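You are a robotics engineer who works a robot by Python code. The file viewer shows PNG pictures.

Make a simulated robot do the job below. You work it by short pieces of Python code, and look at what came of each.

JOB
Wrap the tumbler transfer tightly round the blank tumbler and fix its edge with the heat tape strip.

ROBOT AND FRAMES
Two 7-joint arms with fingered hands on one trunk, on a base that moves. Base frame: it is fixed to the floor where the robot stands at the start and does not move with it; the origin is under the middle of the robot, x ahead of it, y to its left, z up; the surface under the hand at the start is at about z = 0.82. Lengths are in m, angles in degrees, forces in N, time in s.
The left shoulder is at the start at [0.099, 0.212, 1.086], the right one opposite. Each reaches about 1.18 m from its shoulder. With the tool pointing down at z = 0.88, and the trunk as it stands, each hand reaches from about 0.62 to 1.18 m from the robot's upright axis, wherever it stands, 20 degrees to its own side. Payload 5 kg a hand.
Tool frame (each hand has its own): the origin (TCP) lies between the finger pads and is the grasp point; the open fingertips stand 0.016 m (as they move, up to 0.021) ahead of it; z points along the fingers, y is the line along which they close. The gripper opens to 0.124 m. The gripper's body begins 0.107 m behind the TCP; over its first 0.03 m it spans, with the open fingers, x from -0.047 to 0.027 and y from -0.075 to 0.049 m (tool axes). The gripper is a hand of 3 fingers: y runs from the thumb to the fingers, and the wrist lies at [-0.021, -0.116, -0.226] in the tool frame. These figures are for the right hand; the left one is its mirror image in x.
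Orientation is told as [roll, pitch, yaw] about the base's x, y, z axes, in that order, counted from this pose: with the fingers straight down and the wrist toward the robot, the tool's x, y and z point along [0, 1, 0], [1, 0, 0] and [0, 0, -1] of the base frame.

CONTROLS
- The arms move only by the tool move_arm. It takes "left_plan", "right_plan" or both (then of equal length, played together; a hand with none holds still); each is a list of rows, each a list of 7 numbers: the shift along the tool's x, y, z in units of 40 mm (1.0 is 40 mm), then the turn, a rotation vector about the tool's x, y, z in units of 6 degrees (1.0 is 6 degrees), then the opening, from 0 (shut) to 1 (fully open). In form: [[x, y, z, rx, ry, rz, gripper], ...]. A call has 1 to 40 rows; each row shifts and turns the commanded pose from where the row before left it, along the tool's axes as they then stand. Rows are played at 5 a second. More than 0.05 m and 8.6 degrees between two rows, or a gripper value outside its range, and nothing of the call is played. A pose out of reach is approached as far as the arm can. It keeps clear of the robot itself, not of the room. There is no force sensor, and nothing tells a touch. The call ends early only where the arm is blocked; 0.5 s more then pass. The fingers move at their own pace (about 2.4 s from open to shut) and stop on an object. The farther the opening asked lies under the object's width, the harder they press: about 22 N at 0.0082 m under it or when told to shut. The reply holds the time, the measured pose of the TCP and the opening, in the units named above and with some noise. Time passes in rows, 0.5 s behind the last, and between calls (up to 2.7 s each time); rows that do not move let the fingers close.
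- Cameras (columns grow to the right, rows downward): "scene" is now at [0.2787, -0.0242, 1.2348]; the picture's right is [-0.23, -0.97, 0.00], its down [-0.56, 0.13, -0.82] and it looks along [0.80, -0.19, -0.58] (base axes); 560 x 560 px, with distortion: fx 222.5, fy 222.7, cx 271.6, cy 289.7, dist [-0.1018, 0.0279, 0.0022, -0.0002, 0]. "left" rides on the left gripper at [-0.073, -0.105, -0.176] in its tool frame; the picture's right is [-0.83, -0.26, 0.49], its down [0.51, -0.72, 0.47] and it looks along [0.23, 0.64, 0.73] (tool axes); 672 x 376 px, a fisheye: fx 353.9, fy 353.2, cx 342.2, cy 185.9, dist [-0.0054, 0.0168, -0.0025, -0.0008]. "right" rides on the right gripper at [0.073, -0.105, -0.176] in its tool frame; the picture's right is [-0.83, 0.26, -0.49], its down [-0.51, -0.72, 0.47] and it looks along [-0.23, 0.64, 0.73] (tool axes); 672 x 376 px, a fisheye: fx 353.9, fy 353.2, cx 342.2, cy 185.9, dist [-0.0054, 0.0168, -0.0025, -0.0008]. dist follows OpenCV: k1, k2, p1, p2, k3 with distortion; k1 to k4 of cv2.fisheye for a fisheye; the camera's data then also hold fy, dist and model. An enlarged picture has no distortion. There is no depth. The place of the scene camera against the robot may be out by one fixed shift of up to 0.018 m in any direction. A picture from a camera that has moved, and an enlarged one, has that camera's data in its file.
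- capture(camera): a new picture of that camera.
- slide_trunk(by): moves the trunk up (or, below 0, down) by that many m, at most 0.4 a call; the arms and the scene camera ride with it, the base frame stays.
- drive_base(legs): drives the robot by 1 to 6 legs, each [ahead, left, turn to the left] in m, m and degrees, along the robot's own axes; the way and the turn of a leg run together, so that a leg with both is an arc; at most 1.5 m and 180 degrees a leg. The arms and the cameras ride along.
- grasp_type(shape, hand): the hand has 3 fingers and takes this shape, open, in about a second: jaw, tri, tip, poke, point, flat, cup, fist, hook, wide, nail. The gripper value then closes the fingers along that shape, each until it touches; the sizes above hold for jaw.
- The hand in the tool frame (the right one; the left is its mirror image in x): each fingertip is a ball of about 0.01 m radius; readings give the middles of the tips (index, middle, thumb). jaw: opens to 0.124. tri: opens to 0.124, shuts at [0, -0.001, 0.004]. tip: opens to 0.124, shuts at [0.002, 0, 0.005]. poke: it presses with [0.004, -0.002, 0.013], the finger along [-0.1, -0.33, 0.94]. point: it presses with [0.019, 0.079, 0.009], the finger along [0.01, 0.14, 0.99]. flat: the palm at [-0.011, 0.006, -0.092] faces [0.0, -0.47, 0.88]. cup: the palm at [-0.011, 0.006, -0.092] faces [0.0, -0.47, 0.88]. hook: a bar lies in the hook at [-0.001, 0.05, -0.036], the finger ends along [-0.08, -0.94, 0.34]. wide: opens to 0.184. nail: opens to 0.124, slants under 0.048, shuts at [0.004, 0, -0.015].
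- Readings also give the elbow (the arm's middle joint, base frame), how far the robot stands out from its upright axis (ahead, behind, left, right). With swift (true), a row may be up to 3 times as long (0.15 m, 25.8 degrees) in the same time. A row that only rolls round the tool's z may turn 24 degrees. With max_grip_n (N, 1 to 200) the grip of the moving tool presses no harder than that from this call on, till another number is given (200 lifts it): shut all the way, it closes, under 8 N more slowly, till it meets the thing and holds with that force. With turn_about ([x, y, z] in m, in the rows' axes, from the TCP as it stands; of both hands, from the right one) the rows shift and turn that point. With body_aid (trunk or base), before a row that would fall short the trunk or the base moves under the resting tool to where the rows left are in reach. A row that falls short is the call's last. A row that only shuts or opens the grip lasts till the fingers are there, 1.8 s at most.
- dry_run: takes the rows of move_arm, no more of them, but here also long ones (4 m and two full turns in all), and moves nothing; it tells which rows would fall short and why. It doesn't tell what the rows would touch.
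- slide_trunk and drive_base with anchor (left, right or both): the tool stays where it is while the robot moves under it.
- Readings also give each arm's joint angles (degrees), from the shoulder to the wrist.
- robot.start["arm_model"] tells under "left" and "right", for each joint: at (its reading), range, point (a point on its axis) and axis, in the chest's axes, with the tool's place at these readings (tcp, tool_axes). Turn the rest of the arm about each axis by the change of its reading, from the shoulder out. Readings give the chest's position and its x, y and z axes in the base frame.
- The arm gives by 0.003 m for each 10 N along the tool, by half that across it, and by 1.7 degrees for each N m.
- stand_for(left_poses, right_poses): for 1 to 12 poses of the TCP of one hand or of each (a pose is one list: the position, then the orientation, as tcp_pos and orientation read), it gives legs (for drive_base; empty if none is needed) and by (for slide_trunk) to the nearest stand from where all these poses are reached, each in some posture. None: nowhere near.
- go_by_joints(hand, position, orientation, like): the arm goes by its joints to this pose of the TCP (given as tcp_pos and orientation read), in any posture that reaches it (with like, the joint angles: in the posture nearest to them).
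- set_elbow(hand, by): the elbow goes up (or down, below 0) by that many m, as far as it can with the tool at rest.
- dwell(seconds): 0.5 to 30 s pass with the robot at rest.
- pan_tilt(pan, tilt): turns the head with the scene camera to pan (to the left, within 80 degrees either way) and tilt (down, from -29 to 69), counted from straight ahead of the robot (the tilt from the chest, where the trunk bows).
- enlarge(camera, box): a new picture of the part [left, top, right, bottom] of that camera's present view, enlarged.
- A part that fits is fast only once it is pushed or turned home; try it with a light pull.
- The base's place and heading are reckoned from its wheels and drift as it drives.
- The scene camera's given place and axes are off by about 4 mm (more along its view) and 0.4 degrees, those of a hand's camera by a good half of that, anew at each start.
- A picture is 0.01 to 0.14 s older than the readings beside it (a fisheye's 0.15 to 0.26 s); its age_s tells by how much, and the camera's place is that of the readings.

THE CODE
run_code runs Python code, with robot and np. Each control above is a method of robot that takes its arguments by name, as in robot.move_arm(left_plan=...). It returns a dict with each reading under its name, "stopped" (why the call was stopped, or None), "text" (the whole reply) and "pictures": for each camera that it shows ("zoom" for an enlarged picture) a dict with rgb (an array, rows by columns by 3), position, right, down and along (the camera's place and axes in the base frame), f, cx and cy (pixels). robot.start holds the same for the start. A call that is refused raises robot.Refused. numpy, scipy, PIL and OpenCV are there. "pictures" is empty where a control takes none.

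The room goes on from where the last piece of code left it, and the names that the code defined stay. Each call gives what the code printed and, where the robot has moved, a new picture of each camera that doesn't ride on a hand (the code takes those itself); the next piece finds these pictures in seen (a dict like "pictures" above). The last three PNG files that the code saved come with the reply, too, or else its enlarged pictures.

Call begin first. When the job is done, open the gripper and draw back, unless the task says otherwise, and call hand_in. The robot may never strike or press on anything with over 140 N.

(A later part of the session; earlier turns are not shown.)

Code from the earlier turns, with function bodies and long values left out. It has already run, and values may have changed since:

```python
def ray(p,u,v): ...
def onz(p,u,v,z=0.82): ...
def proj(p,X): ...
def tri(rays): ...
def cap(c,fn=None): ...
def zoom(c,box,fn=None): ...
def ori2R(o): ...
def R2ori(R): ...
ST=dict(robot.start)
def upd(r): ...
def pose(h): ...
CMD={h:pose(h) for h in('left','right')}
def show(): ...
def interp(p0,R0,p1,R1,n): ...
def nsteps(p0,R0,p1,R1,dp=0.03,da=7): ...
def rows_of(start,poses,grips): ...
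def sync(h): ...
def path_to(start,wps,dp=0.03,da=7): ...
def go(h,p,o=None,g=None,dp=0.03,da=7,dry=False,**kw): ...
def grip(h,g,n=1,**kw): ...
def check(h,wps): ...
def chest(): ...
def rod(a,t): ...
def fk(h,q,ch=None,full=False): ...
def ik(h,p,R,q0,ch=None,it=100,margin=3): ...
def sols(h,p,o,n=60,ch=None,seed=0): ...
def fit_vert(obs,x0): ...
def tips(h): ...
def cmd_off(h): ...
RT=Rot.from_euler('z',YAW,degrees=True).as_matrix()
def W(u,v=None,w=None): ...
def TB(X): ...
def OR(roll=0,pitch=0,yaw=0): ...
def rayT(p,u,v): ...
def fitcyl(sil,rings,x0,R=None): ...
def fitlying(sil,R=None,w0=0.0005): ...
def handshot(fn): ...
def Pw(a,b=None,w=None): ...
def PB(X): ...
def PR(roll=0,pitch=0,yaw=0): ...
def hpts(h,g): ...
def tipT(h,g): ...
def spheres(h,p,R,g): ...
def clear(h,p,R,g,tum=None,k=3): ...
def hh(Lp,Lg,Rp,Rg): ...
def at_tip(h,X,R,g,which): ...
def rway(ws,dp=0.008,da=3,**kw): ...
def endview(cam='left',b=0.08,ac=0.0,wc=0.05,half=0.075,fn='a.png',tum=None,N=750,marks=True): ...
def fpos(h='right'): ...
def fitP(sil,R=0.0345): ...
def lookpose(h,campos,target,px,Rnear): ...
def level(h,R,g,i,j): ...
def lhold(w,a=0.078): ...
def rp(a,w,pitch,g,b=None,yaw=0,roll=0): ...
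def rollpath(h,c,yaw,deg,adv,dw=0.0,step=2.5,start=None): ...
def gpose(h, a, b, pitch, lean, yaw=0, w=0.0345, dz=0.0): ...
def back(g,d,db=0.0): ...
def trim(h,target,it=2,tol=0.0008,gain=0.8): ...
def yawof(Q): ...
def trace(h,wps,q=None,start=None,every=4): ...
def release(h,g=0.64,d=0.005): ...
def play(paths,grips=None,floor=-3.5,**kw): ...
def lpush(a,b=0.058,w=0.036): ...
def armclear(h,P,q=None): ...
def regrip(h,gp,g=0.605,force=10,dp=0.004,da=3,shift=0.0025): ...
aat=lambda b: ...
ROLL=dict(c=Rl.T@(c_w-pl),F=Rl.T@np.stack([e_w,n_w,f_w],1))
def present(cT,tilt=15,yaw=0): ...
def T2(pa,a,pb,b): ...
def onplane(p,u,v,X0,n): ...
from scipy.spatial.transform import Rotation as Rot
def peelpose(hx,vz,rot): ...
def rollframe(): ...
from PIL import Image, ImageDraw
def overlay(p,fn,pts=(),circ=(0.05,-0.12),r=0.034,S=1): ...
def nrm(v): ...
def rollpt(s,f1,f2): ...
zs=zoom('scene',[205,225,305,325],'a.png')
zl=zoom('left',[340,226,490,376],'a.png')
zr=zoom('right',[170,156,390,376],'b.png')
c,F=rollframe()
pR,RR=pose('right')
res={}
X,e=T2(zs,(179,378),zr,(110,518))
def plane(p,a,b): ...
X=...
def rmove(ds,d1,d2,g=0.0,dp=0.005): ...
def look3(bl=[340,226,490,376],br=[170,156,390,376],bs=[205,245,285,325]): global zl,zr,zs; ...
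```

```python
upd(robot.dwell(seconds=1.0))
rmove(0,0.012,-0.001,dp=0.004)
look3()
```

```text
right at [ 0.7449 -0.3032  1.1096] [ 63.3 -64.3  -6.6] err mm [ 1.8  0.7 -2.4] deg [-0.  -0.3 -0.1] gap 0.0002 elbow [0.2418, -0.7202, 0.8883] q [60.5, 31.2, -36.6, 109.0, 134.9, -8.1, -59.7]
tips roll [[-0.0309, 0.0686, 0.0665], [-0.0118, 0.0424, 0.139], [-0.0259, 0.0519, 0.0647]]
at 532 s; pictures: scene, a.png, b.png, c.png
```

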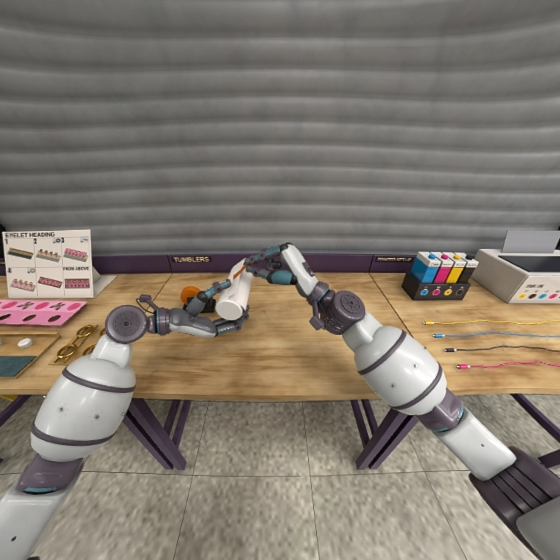

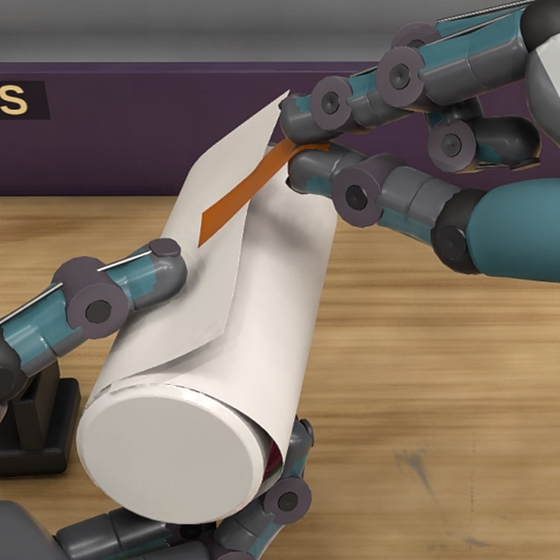

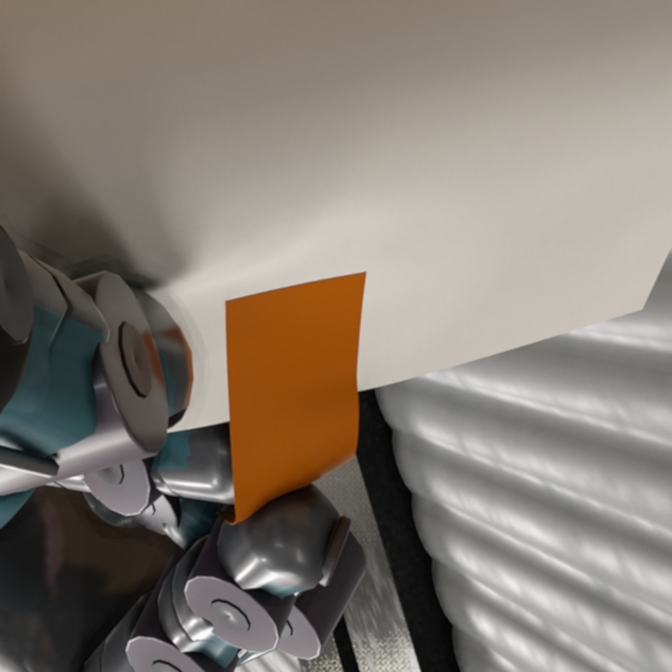

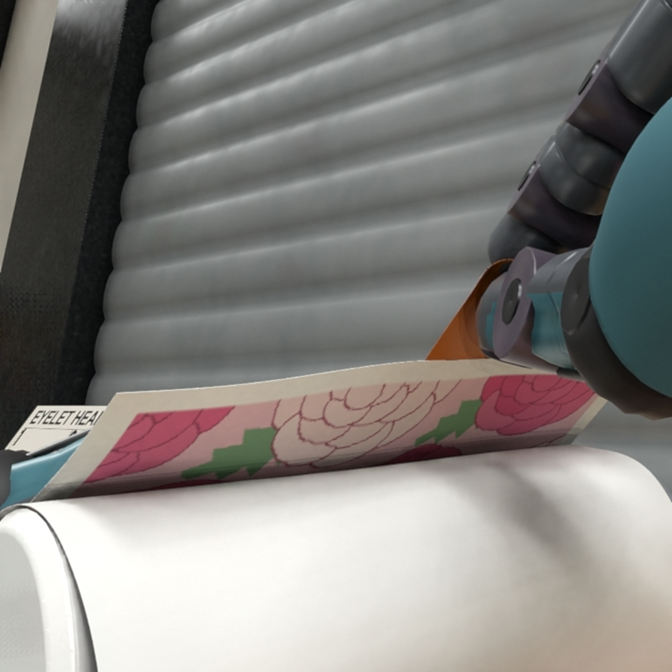

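```python
c,F=rollframe()
def Iof(al,L=0.0705,rho=0.0355,rb=0.009):
    a=np.radians(al); r=np.array([np.cos(a),np.sin(a)]); t=np.array([-np.sin(a),np.cos(a)])
    fr=L-rho*a-rb*max(0,a-np.radians(6))
    return (rho+rb)*r+fr*t
def idx_roll():
    c,F=rollframe(); return (tips('right')[0]-c)@F
def idx_path(pts,g=0.0,**kw):
    c,F=rollframe(); I0=idx_roll(); p,R=CMD['right']
    wps=[(p+F@(np.array(q)-I0),R) for q in pts]
    play({'right':wps},{'right':g},**kw); print('index roll',np.round(idx_roll(),4),'target',np.round(pts[-1],4))
print(idx_roll())
pts=[(-0.031,0.062,0.0678),(-0.031,0.054,0.0695),(-0.031,0.046,0.0705)]+[(-0.031,*Iof(a)) for a in (6,12,18,24,30,37,44)]
print(np.round(pts,4))
idx_path(pts)
look3(bs=[205,255,285,335])
```

```text
[-0.0295  0.0688  0.066 ]
[[-0.031   0.062   0.0678]
 [-0.031   0.054   0.0695]
 [-0.031   0.046   0.0705]
 [-0.031   0.0373  0.0711]
 [-0.031   0.0306  0.07  ]
 [-0.031   0.0246  0.0684]
 [-0.031   0.0192  0.0663]
 [-0.031   0.0145  0.0639]
 [-0.031   0.0098  0.0609]
 [-0.031   0.0061  0.0577]]
  right at [ 0.745  -0.3177  1.0487] [ 63.6 -64.   -6.8] err mm [ 2.6 -0.2 -1.5] deg [ 0.2 -0.  -0. ] gap 0.0002 elbow [0.2095, -0.6814, 0.8446] q [52.4, 26.3, -29.5, 105.3, 133.1, -16.7, -64.4]
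index roll [-0.033   0.0078  0.0589] target [-0.031   0.0061  0.0577]
at 534 s; pictures: scene, a.png, b.png, c.png
```

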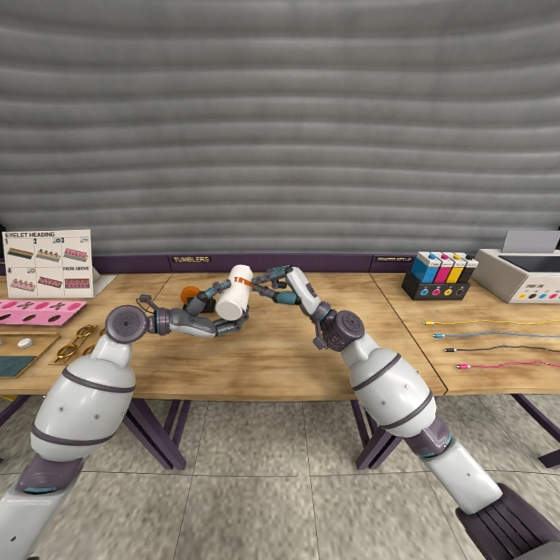

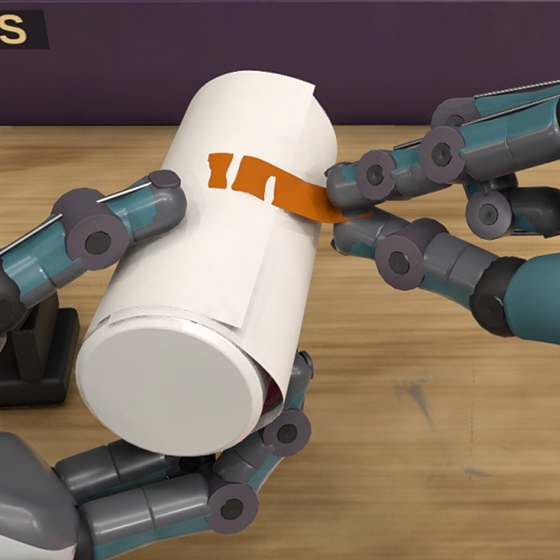

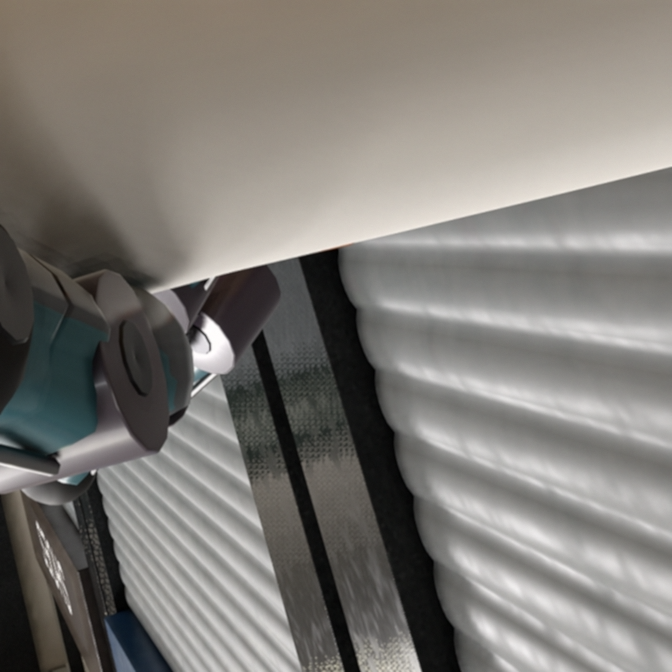

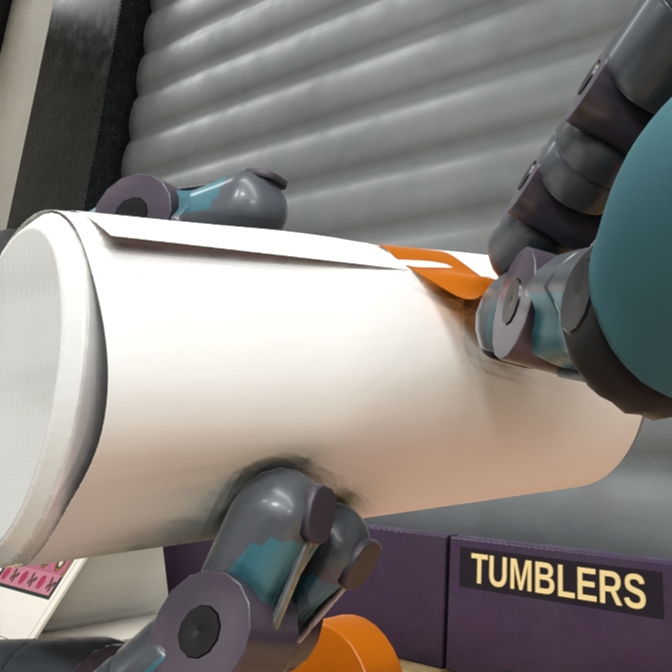

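```python
zr=zoom('right',[275,215,355,295],'a.png'); zs=zoom('scene',[228,262,268,302],'b.png')
c,F=rollframe()
im=Image.fromarray(zr['rgb']); d=ImageDraw.Draw(im)
for s,col in [(-0.0205,(0,160,255)),(-0.0435,(0,200,0))]:
    for th in range(0,150,10):
        X=c+F@np.array([s,0.0355*np.cos(np.radians(th)),0.0355*np.sin(np.radians(th))]); q=proj(zr,X)[0]
        d.ellipse([q[0]-2,q[1]-2,q[0]+2,q[1]+2],fill=col); d.text((q[0]+4,q[1]-4),str(th),fill=col)
im.save('c.png')
```

```text
at 534 s; pictures: a.png, b.png, c.png
```

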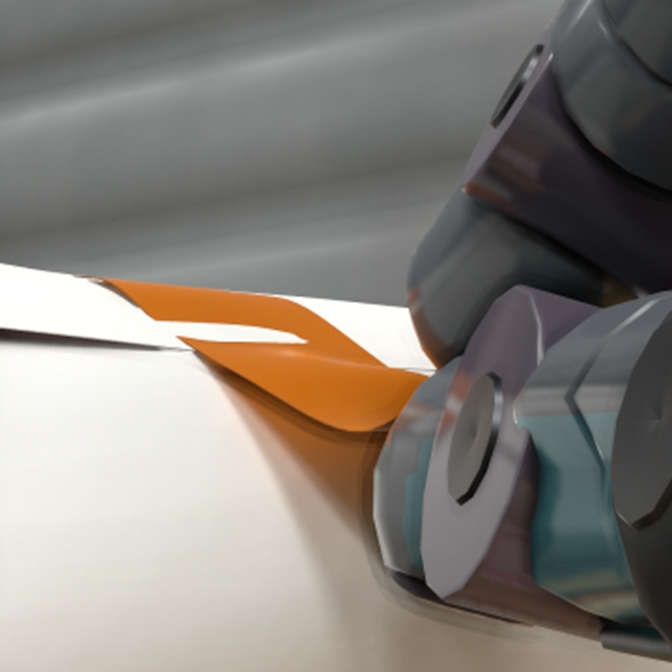

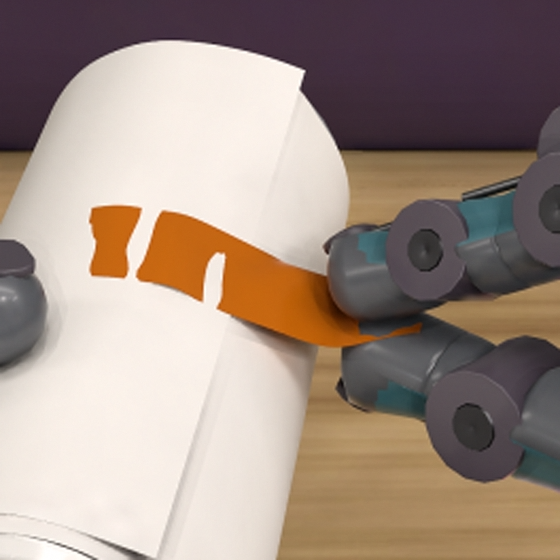

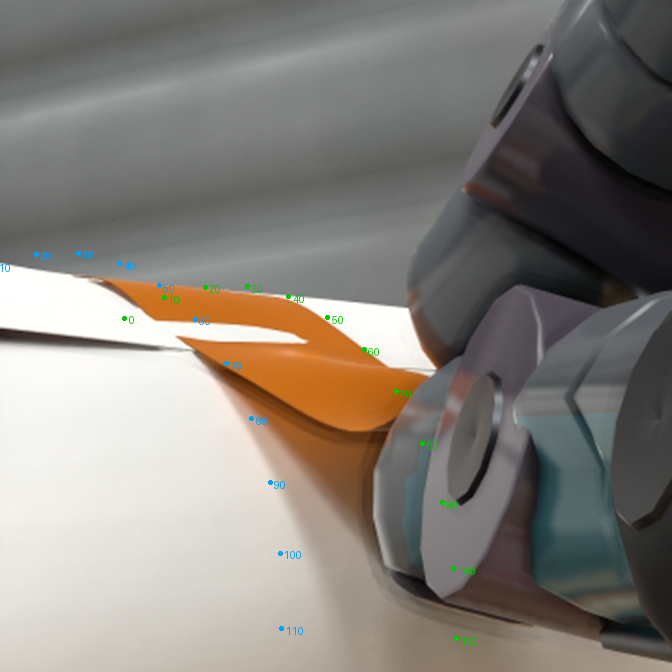

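```python
idx_path([(-0.032,0.006,0.0585),(-0.032,0.0042,0.058)])
def look2():
    global zr,zs
    zr=zoom('right',[275,215,355,295],'a.png'); zs=zoom('scene',[228,262,268,302],'b.png'); zoom('scene',[205,255,285,335],'c.png')
look2(); print(ST['right_fingertips'],TB(pose('left')[0]))
```

```text
right at [ 0.7429 -0.318   1.0458] [ 63.6 -64.   -6.8] err mm [ 1.5 -0.3 -0.8] deg [ 0.2 -0.  -0. ] gap 0.0002 elbow [0.2055, -0.677, 0.8421] q [51.9, 26.2, -29.2, 105.4, 133.0, -16.9, -64.6]
index roll [-0.0308  0.0037  0.0581] target [-0.032   0.0042  0.058 ]
[[0.0024, 0.0067, 0.0068], [-0.0131, -0.0033, -0.0705], [-0.0014, -0.0102, 0.0045]] [0.1553 0.088  0.2087]
at 535 s; pictures: scene, a.png, b.png, c.png
```

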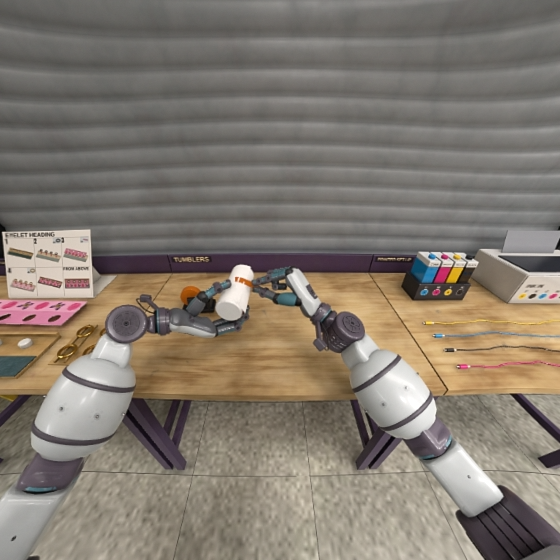

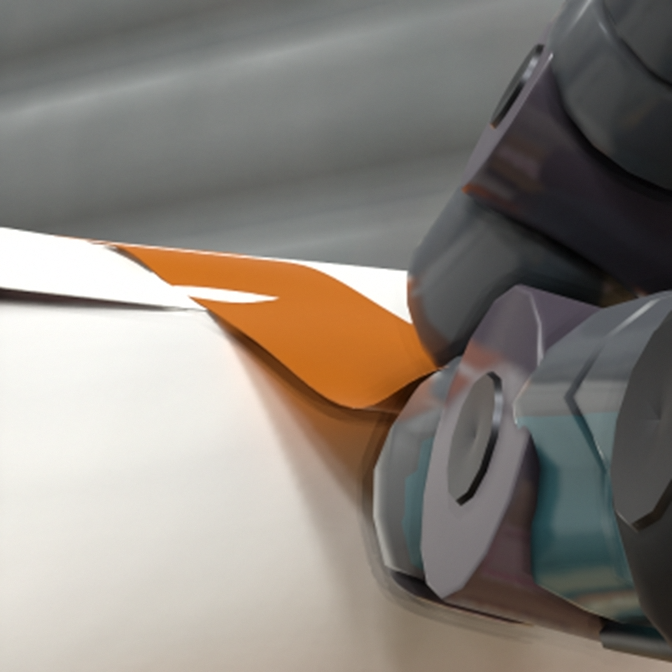

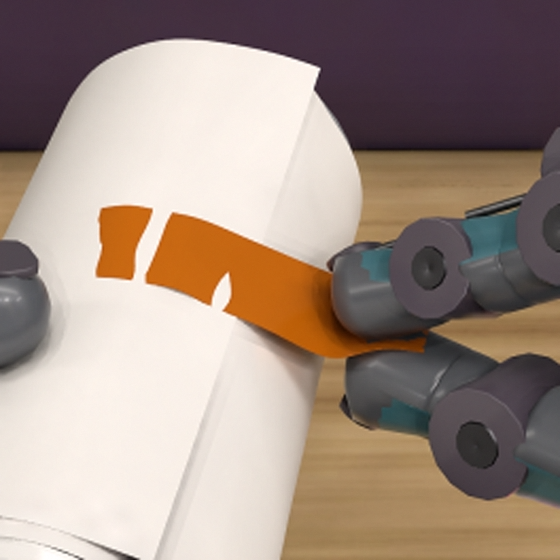

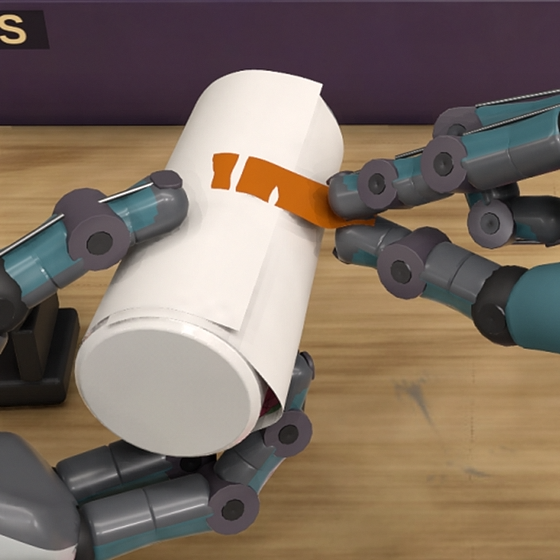

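```python
pts=[(-0.0315,*Iof(a,L=0.0724)) for a in (51,56,62,69,78)]
print(np.round(pts,4))
idx_path(pts)
look2()
```

```text
[[-0.0315  0.0018  0.0558]
 [-0.0315  0.0001  0.0536]
 [-0.0315 -0.0013  0.0511]
 [-0.0315 -0.0025  0.0486]
 [-0.0315 -0.0032  0.0462]]
  right at [ 0.7464 -0.3085  1.0345] [ 63.5 -63.9  -6.8] err mm [ 2.9  0.6 -1.5] deg [ 0.1  0.1 -0.1] gap 0.0002 elbow [0.2075, -0.6637, 0.8351] q [51.3, 24.5, -29.0, 104.3, 132.4, -17.7, -65.7]
index roll [-0.0331 -0.0028  0.0458] target [-0.0315 -0.0032  0.0462]
at 537 s; pictures: scene, a.png, b.png, c.png
```

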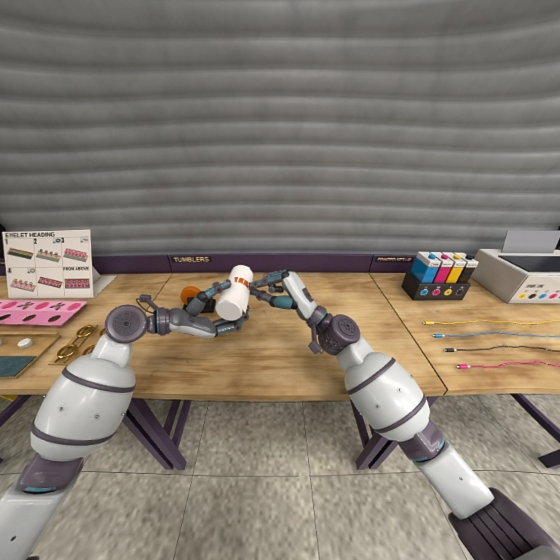

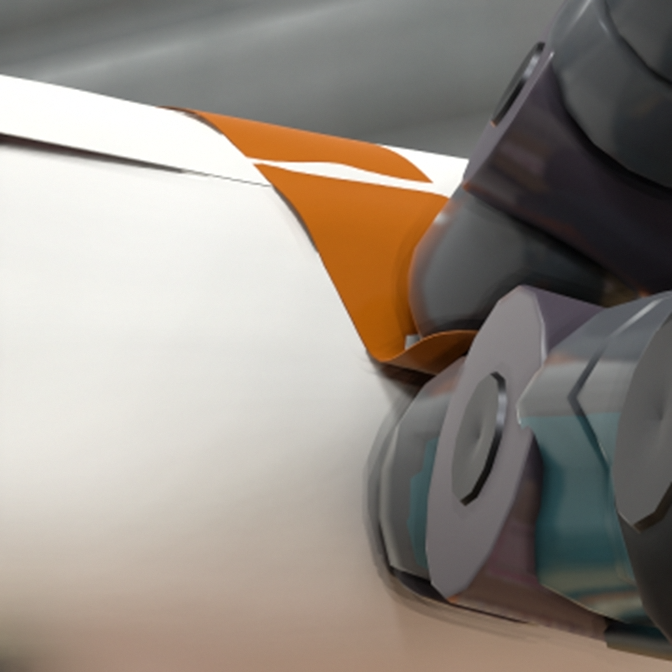

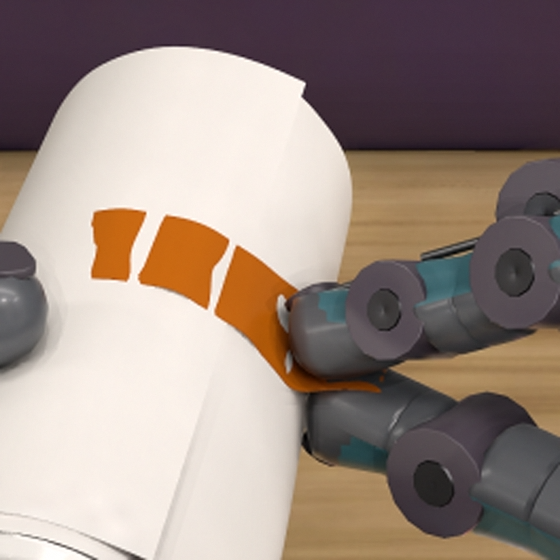

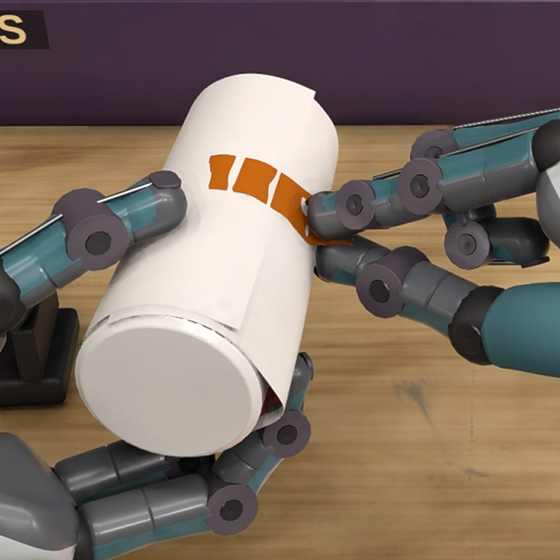

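```python
idx_path([(-0.033,-0.003,0.0440),(-0.033,-0.003,0.0435),(-0.033,-0.003,0.0435),(-0.033,-0.003,0.0435)])
zoom('scene',[205,255,285,335],'c.png')
idx_path([(-0.033,-0.0028,0.047)])
c,F=rollframe(); p,R=CMD['right']
play({'right':[(p-R[:,1]*0.0015,R),(p-R[:,1]*0.004+F[:,2]*0.001,R),(p-R[:,1]*0.006+F[:,2]*0.002,R),(p-R[:,1]*0.006+F[:,2]*0.002,R)]},{'right':0.14})
print(np.round((tips('right')-c)@F,4),ST['right_finger_gap'])
zr=zoom('right',[275,205,375,305],'a.png'); zs=zoom('scene',[228,265,278,315],'b.png')
```

```text
right at [ 0.7465 -0.308   1.0353] [ 63.6 -63.8  -6.8] err mm [ 2.7 -1.   0.2] deg [ 0.2  0.2 -0. ] gap 0.0002 elbow [0.2064, -0.6661, 0.8337] q [51.4, 24.4, -29.2, 104.2, 132.1, -17.6, -65.6]
index roll [-0.033  -0.0025  0.0454] target [-0.033  -0.003   0.0435]
  right at [ 0.7468 -0.3078  1.034 ] [ 63.6 -63.8  -6.8] err mm [ 3.3  0.7 -1.3] deg [ 0.2  0.2 -0. ] gap 0.0002 elbow [0.2054, -0.6639, 0.8324] q [51.2, 24.4, -29.1, 104.3, 132.1, -17.7, -65.7]
index roll [-0.0337 -0.0032  0.0445] target [-0.033  -0.0028  0.047 ]
  right at [ 0.7431 -0.3094  1.0273] [ 63.4 -63.9  -6.7] err mm [ 2.5  0.7 -3.3] deg [ 0.1  0.1 -0.1] gap 0.0174 elbow [0.1994, -0.6602, 0.8291] q [50.4, 24.2, -28.5, 104.3, 132.1, -18.3, -66.0]
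[[-0.0356 -0.0008  0.0487]
 [-0.0158 -0.0367  0.1043]
 [-0.0196 -0.0344  0.0416]] 0.0174
at 539 s; pictures: scene, c.png, a.png, b.png
```

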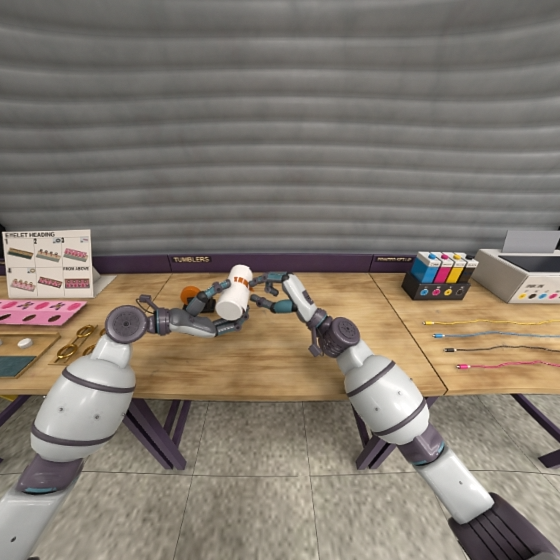

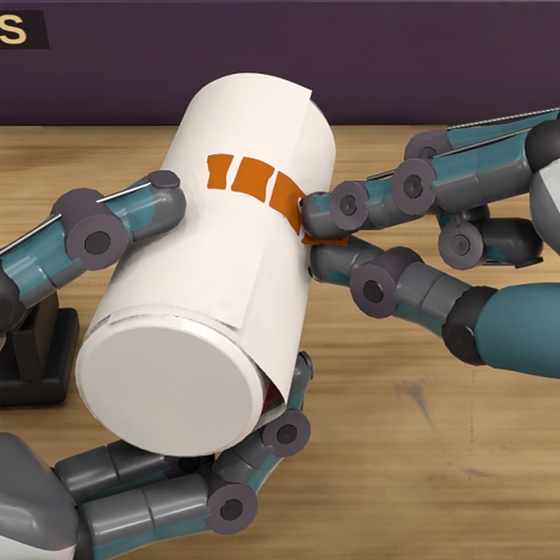

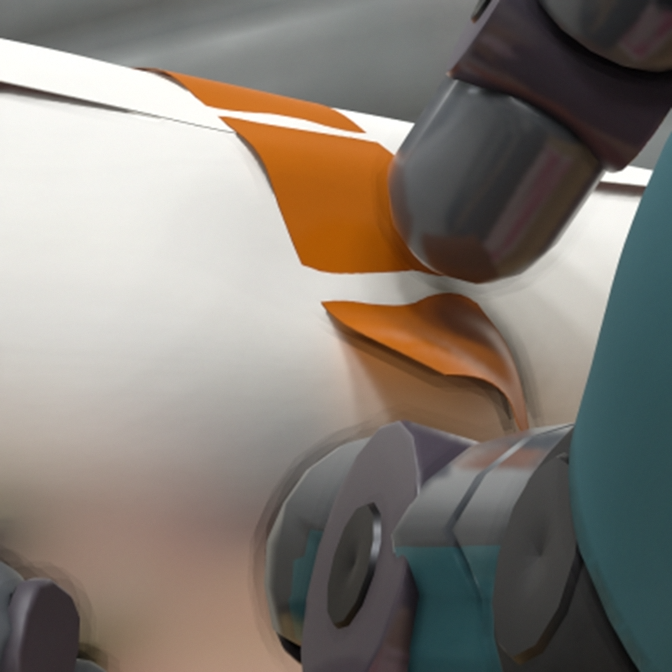

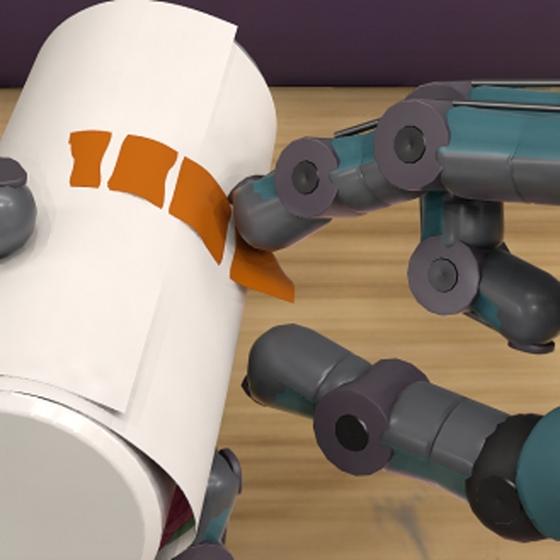

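```python
def oncyl(p,u,v,r=0.0355,cF=None):
    c,F=cF or rollframe(); o,d=ray(p,u,v); o=F.T@(o-c); d=F.T@d
    A=d[1:]@d[1:]; B=2*o[1:]@d[1:]; C=o[1:]@o[1:]-r*r; D=B*B-4*A*C
    if D<0: return None
    X=o+d*(-B-np.sqrt(D))/(2*A); return round(X[0],4),round(float(np.degrees(np.arctan2(X[2],X[1]))),1)
for uv in [(232,131),(270,178),(302,264),(322,303),(378,142),(362,131)]: print(uv,oncyl(zr,*uv))
for uv in [(74,186),(70,133),(170,211),(183,158),(221,263),(230,203)]: print('scene',uv,oncyl(zs,*uv))
c,F=rollframe(); p,R=CMD['right']; I0=idx_roll()
for th in (100,115,130):
    q=np.array([-0.032,0.0445*np.cos(np.radians(th)),0.0445*np.sin(np.radians(th))])
    print(th,hh(pose('left'),0.52,(pose('right')[0]+F@(q-I0),R),0.14))
```

```text
(232, 131) (np.float64(-0.0225), 65.3)
(270, 178) (np.float64(-0.0239), 76.3)
(302, 264) (np.float64(-0.0244), 93.0)
(322, 303) (np.float64(-0.0265), 99.2)
(378, 142) (np.float64(-0.0556), 48.6)
(362, 131) None
scene (74, 186) (np.float64(-0.0268), 16.7)
scene (70, 133) (np.float64(-0.0521), 9.5)
scene (170, 211) (np.float64(-0.0259), 55.8)
scene (183, 158) (np.float64(-0.0508), 57.1)
scene (221, 263) (np.float64(-0.0243), 85.8)
scene (230, 203) (np.float64(-0.0512), 85.8)
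100 ('itip', 'ttip', 13)
115 ('itip', 'ttip', 11)
130 ('itip', 'ttip', 10)
at 539 s; pictures: none, as the robot has not moved
```

```python
def cyl(s,th,r): return (s,r*np.cos(np.radians(th)),r*np.sin(np.radians(th)))
idx_path([cyl(-0.036,95,0.053),cyl(-0.036,99,0.054)],g=0.14)
grip('right',0.3,n=2)
print(idx_roll())
idx_path([cyl(-0.0355,86,0.051),cyl(-0.0355,90,0.0475)],g=0.3)
idx_path([cyl(-0.0355,th,0.0455) for th in range(94,132,4)],g=0.3)
zr=zoom('right',[275,180,395,300],'a.png'); zs=zoom('scene',[205,255,295,345],'b.png')
```

```text
right at [ 0.7413 -0.3174  1.0232] [ 63.4 -63.9  -6.7] err mm [ 1.3 -0.8 -1.9] deg [ 0.1  0.1 -0.1] gap 0.0174 elbow [0.1944, -0.6637, 0.8308] q [49.9, 24.6, -28.0, 104.0, 133.7, -19.1, -67.6]
index roll [-0.0351 -0.0074  0.0553] target [-0.036  -0.0084  0.0533]
  right at [ 0.7415 -0.3173  1.0237] [ 63.4 -63.9  -6.7] err mm [ 1.5 -0.7 -1.4] deg [ 0.1  0.1 -0.1] gap 0.0396 elbow [0.1978, -0.6638, 0.8311] q [49.9, 24.6, -28.0, 104.0, 133.7, -19.1, -67.6]
[-0.0399  0.0007  0.0591]
  right at [ 0.7402 -0.3043  1.0198] [ 63.5 -63.9  -6.7] err mm [ 2.8  1.  -0.7] deg [ 0.1  0.1 -0. ] gap 0.0402 elbow [0.1946, -0.6539, 0.827] q [49.5, 23.6, -28.5, 104.1, 132.8, -18.6, -67.8]
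index roll [-0.0361  0.0014  0.0461] target [-0.0355  0.      0.0475]
  right at [ 0.7378 -0.3063  0.9883] [ 63.4 -64.   -6.8] err mm [ 1.  -1.2  0.4] deg [ 0.1 -0.  -0.2] gap 0.0388 elbow [0.1817, -0.6348, 0.8102] q [46.8, 21.3, -26.4, 101.8, 133.6, -22.3, -71.9]
index roll [-0.0352 -0.031   0.0364] target [-0.0355 -0.0292  0.0349]
at 544 s; pictures: scene, a.png, b.png
```

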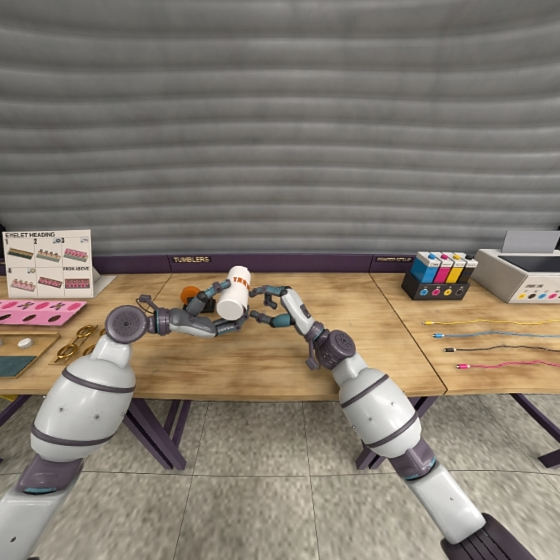

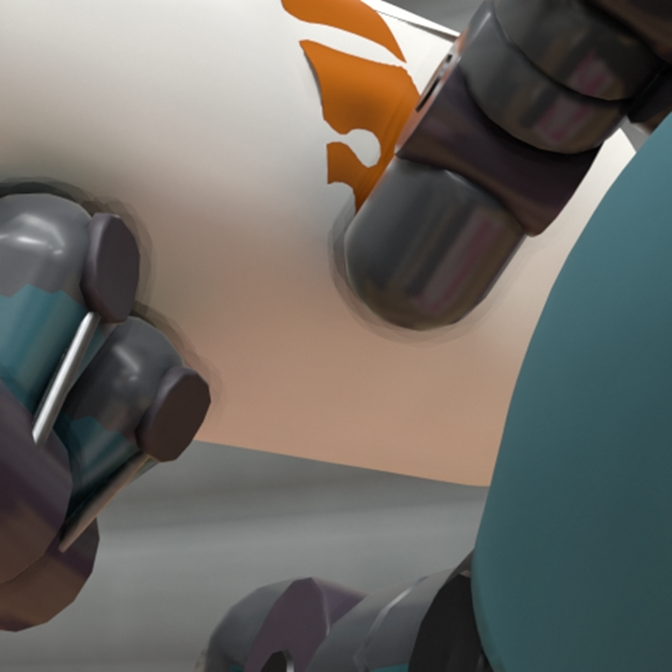

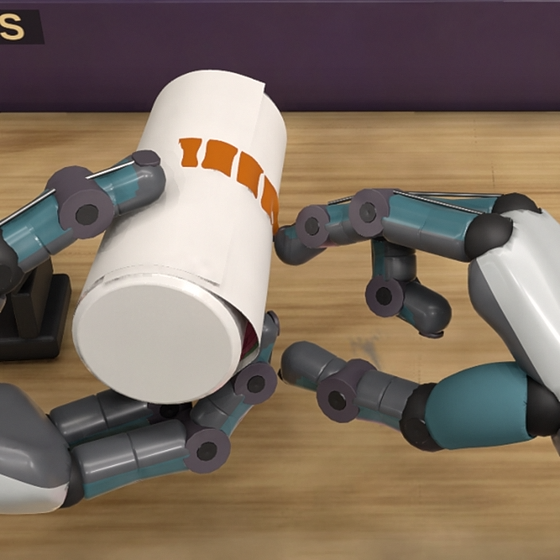

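```python
idx_path([cyl(-0.0355,128,0.052),cyl(-0.0355,122,0.062),cyl(-0.04,110,0.08),cyl(-0.05,100,0.10)],g=0.3)
zr=zoom('right',[130,130,376,376],'a.png'); zs=zoom('scene',[205,255,285,335],'b.png'); pl=cap('left','c.png')
```

```text
right at [ 0.7453 -0.3634  1.022 ] [ 63.3 -63.8  -6.5] err mm [ 2.9 -2.9  0.1] deg [ 0.   0.2 -0. ] gap 0.0372 elbow [0.1875, -0.6777, 0.8347] q [49.4, 26.5, -24.3, 102.3, 135.7, -23.4, -67.3]
index roll [-0.0512 -0.0155  0.0985] target [-0.05   -0.0174  0.0985]
at 546 s; pictures: scene, a.png, b.png, c.png
```

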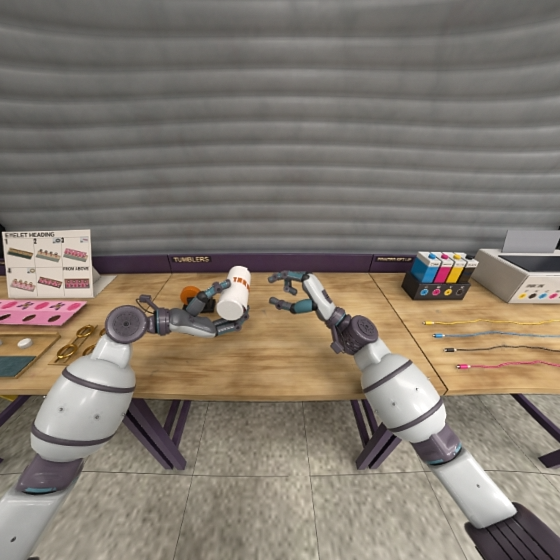

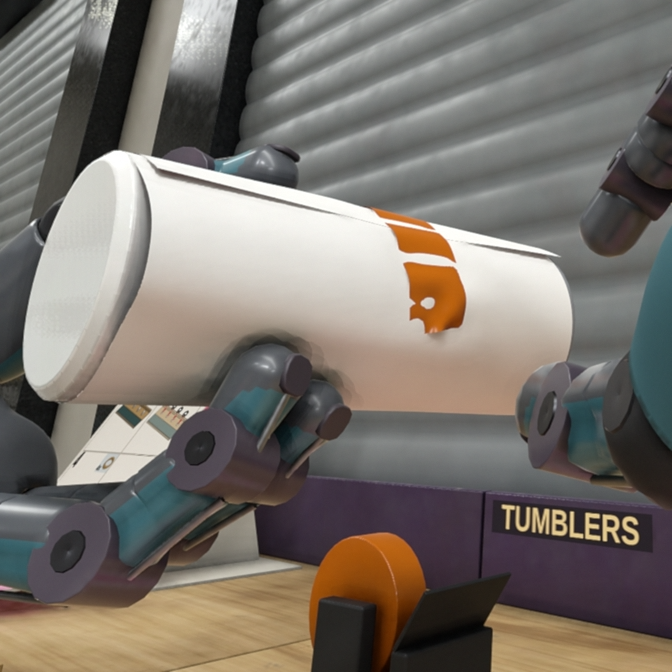

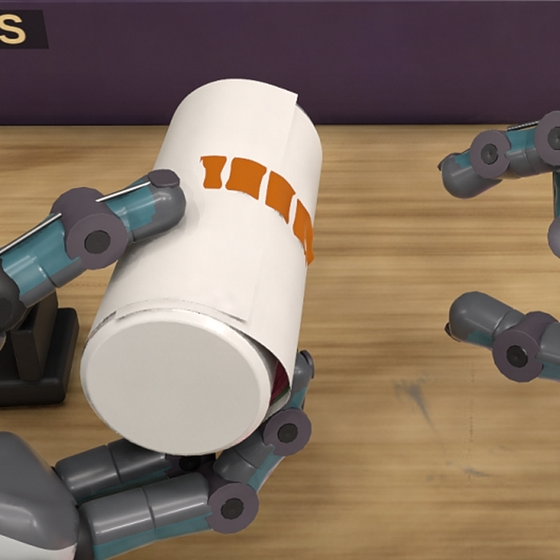

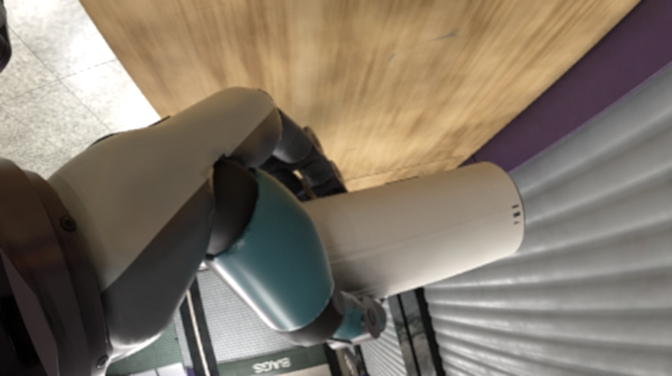

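```python
zr2=zoom('right',[255,195,325,265],'a.png'); zs2=zoom('scene',[228,270,264,306],'b.png')
```

```text
at 546 s; pictures: a.png, b.png
```

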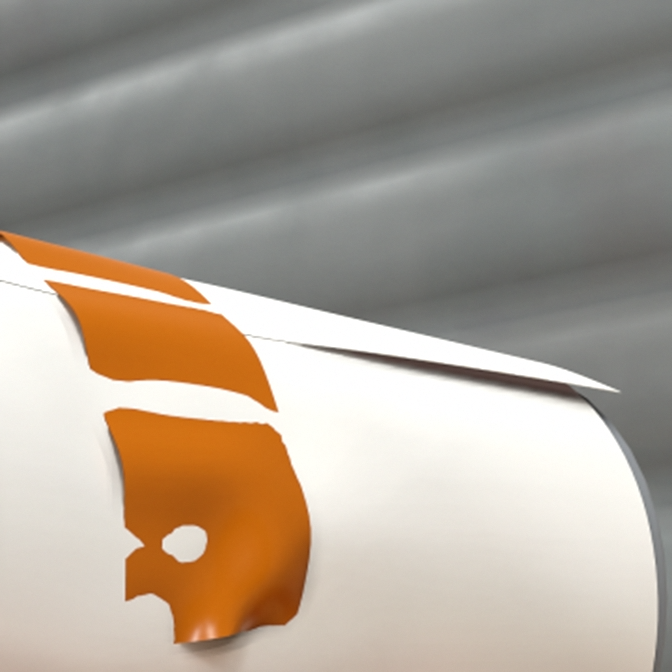

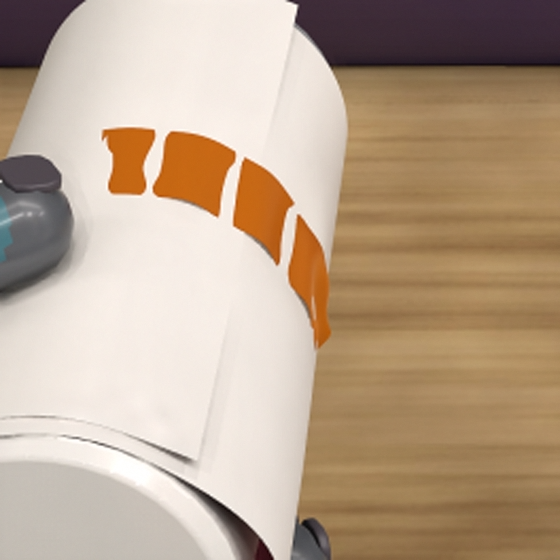

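```python
from scipy.optimize import least_squares
c,F=rollframe()
obs=[(pl,uv) for uv in [(304,201),(350,192),(400,181),(470,165),(390,297),(450,277),(510,253)]]+[(zr,uv) for uv in [(135,155),(300,189),(440,225),(520,243),(80,402),(200,406),(400,411),(505,413)]]
def axis_of(x): 
    P0=c+F@np.array([0,x[0],x[1]]); a=nrm(F@np.array([1,x[2],x[3]])); return P0,a
def resid(x):
    P0,a=axis_of(x); out=[]
    for p,uv in obs:
        o,d=ray(p,*uv); n=nrm(np.cross(d,a)); out.append(abs((o-P0)@n)-0.0352)
    return np.array(out)*1000
s=least_squares(resid,np.zeros(4),x_scale=[.001,.001,.02,.02]); print(np.round(s.x,4),np.round(s.fun,1))
P0,a=axis_of(s.x)
# axial ends
def drawfit(p,fn,ss):
    im=Image.fromarray(p['rgb']); d=ImageDraw.Draw(im); e1=nrm(F[:,1]-(F[:,1]@a)*a); e2=np.cross(a,e1)
    for s_,r in ss:
        th=np.radians(np.arange(0,360,6)); X=P0+s_*a+r*(np.outer(np.cos(th),e1)+np.outer(np.sin(th),e2))
        for q in proj(p,X): d.ellipse([q[0]-1,q[1]-1,q[0]+1,q[1]+1],fill=(0,160,255))
    im.save(fn)
ss=[(0.056,0.031),(-0.112,0.034)]
drawfit(zr,'a.png',ss); drawfit(zs,'b.png',ss); drawfit(pl,'c.png',ss)
```

```text
[ 0.0005 -0.0019  0.0695 -0.1157] [ 1.7  1.   0.9  1.  -2.3 -1.3 -0.8  0.2  1.4 -0.   0.1 -1.  -1.2 -2.1
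 -3. ]
at 546 s; pictures: a.png, b.png, c.png
```

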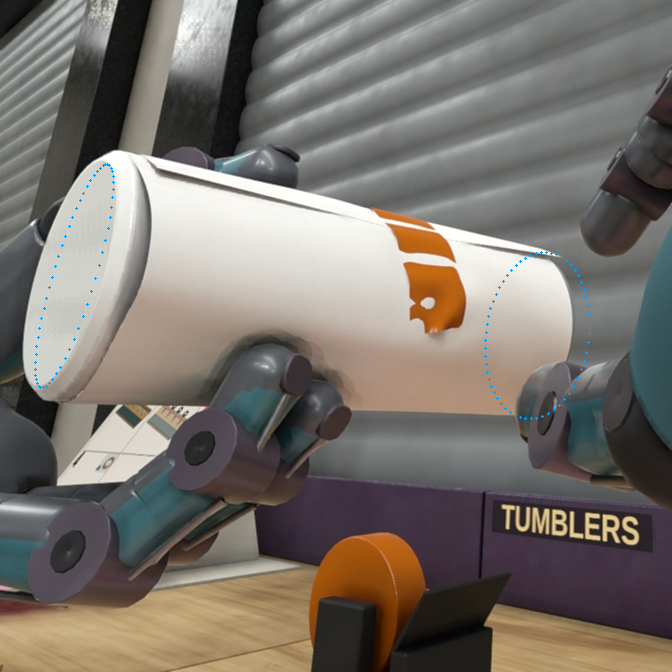

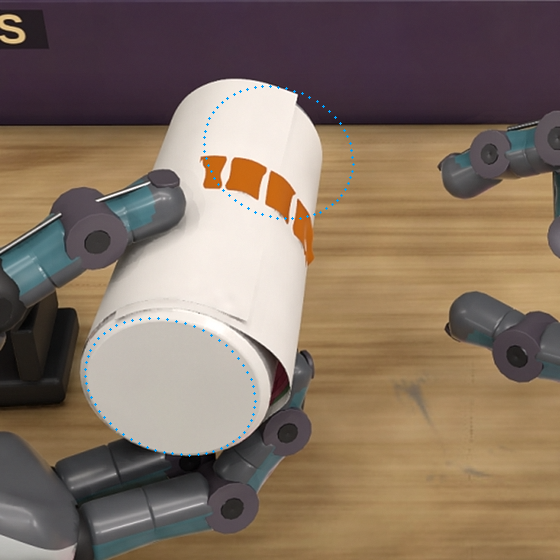

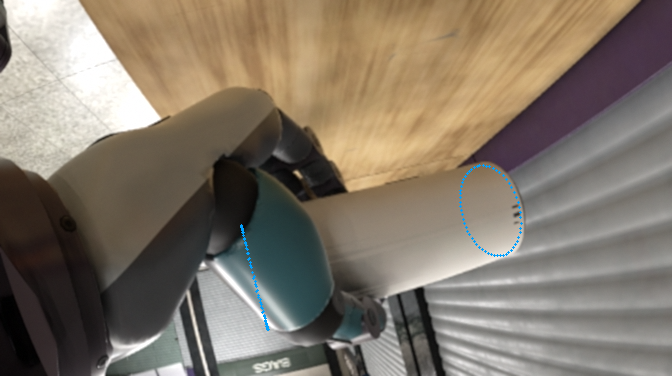

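```python
zsb=dict(zs); zsb['position']=np.array(zs['position'])-RT@np.array([0.003,0.0025,0.002])
obs+= [(zsb,uv) for uv in [(175,112),(158,165),(110,280),(88,335),(322,150),(317,215),(272,380)]]
s=least_squares(resid,np.zeros(4),x_scale=[.001,.001,.02,.02]); print(np.round(s.x,4),np.round(s.fun,1))
P0,a=axis_of(s.x)
ss=[(0.056,0.031),(-0.112,0.034)]
drawfit(zr,'a.png',ss); drawfit(zsb,'b.png',ss); drawfit(pl,'c.png',ss)
```

```text
[ 0.0007 -0.0025  0.0278 -0.0337] [ 1.7  0.7  0.2 -0.2 -2.7 -2.5 -3.1 -0.3  1.6  1.1  1.8 -1.5 -1.4 -1.7
 -2.1  0.2 -1.4 -0.5 -0.5 -2.9  1.2 -2. ]
at 546 s; pictures: a.png, b.png, c.png
```

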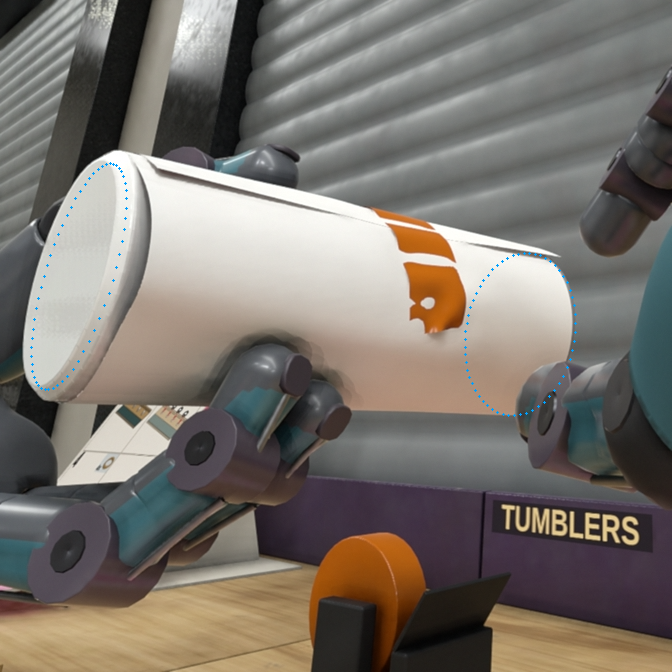

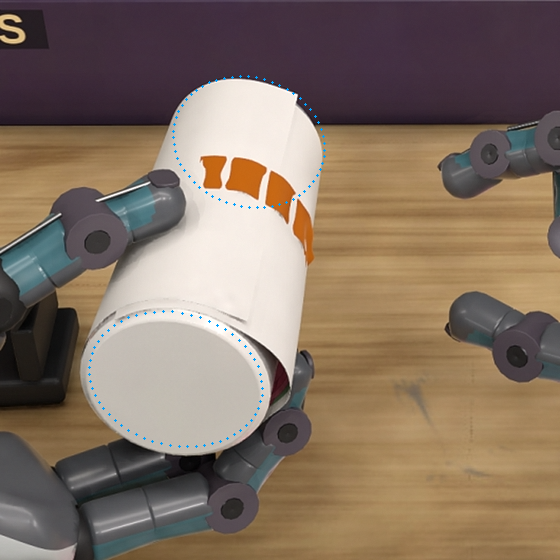

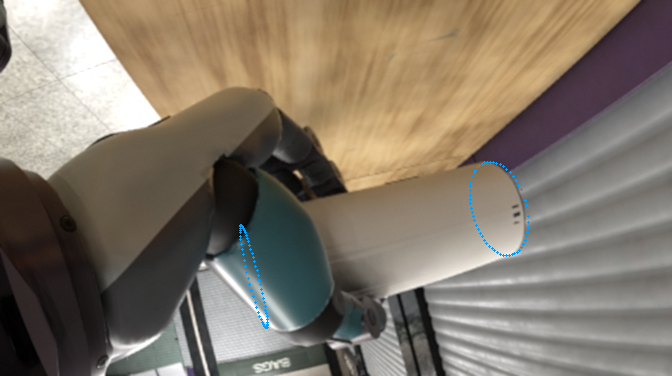

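```python
pL,RL=pose('left')
e1=nrm(F[:,1]-(F[:,1]@a)*a); e2=-np.cross(a,e1)
ROLL_old=dict(ROLL)
ROLL['c']=RL.T@(P0-pL); ROLL['F']=RL.T@np.c_[a,e1,e2]; print(ROLL)
def holdpose(cT,Ft):
    R=Ft@np.linalg.inv(ROLL['F']); U_,_,V_=np.linalg.svd(R); R=U_@V_
    return W(*cT)-R@ROLL['c'],R
def Fdown(th=90,yaw=0):
    # angle th of the roll at the bottom; axis (to the bottom end) along +v
    t=np.radians(th); dn=np.array([0,0,-1.]); nu=np.array([-1.,0,0])
    f1=np.cos(t)*dn+np.sin(t)*nu; f2=np.sin(t)*dn-np.cos(t)*nu
    return RT@Rot.from_euler('z',yaw,degrees=True).as_matrix()@np.c_[[0,1.,0],f1,f2]
D1=holdpose([0.20,0.06,0.16],Fdown()); D2=holdpose([0.20,0.06,0.035],Fdown())
print(np.round(R2ori(RT.T@D2[1]),1))
trace('left',[D1,D2],every=4)
for th in (65,115): trace('left',[D1,holdpose([0.20,0.06,0.035],Fdown(th))],every=100)
Rpark=(W(0.16,-0.28,0.24),OR(0,-20,50))
trace('right',[(CMD['right'][0]-0.08*RT[:,1],CMD['right'][1]),Rpark],every=4)
```

```text
{'c': array([-0.0057, -0.0014, -0.0016]), 'F': array([[ 0.8555,  0.0196,  0.5175],
       [-0.0374, -0.9943,  0.0994],
       [-0.5165,  0.1044,  0.8499]])}
[-31.3   5.7  -2.2]
   [ 46.  30.  -9. 114.  86. -65. 146.] 0.0 elbow [-0.33  0.44  0.02] wrist [0.04 0.31 0.24]
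   [ 53.  33. -14. 108.  85. -72. 122.] 0.0 elbow [-0.28  0.46  0.05] wrist [0.08 0.31 0.26]
   [ 61.  35. -20. 105.  80. -76. 101.] 0.0 elbow [-0.24  0.47  0.09] wrist [0.11 0.3  0.29]
   [ 67.  36. -27. 105.  72. -78.  82.] 0.0 elbow [-0.21  0.47  0.12] wrist [0.12 0.27 0.32]
   [ 73.  37. -34. 106.  62. -77.  65.] 0.0 elbow [-0.19  0.48  0.15] wrist [0.12 0.22 0.34]
   [ 71.  37. -39. 107.  54. -72.  56.] 0.0 elbow [-0.2   0.48  0.14] wrist [0.11 0.2  0.3 ]
   [ 66.  37. -41. 104.  51. -65.  53.] 0.0 elbow [-0.22  0.47  0.11] wrist [0.11 0.2  0.22]
   [ 46.  30.  -9. 114.  86. -65. 146.] 0.0 elbow [-0.33  0.44  0.02] wrist [0.04 0.31 0.24]
   [ 55.  39. -38. 111.  28. -44.  54.] 0.0 elbow [-0.29  0.49  0.08] wrist [0.04 0.2  0.17]
   [ 46.  30.  -9. 114.  86. -65. 146.] 0.0 elbow [-0.33  0.44  0.02] wrist [0.04 0.31 0.24]
   [ 74.  32. -42.  90.  67. -84.  54.] 0.0 elbow [-0.16  0.44  0.14] wrist [0.2  0.2  0.24]
   [ 48.  28. -22. 103. 137. -25. -67.] 0.0 elbow [-0.31 -0.43  0.02] wrist [ 0.08 -0.26  0.13]
   [ 52.  46. -25. 106. 135. -25. -57.] 0.0 elbow [-0.32 -0.55  0.11] wrist [ 0.07 -0.36  0.2 ]
   [ 75.  67. -48. 110. 117. -28. -32.] 0.0 elbow [-0.32 -0.65  0.28] wrist [ 0.06 -0.42  0.33]
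   [ 89.  71. -54. 110. 101. -46. -20.] 0.0 elbow [-0.32 -0.66  0.34] wrist [ 0.06 -0.44  0.41]
at 546 s; pictures: none, as the robot has not moved
```

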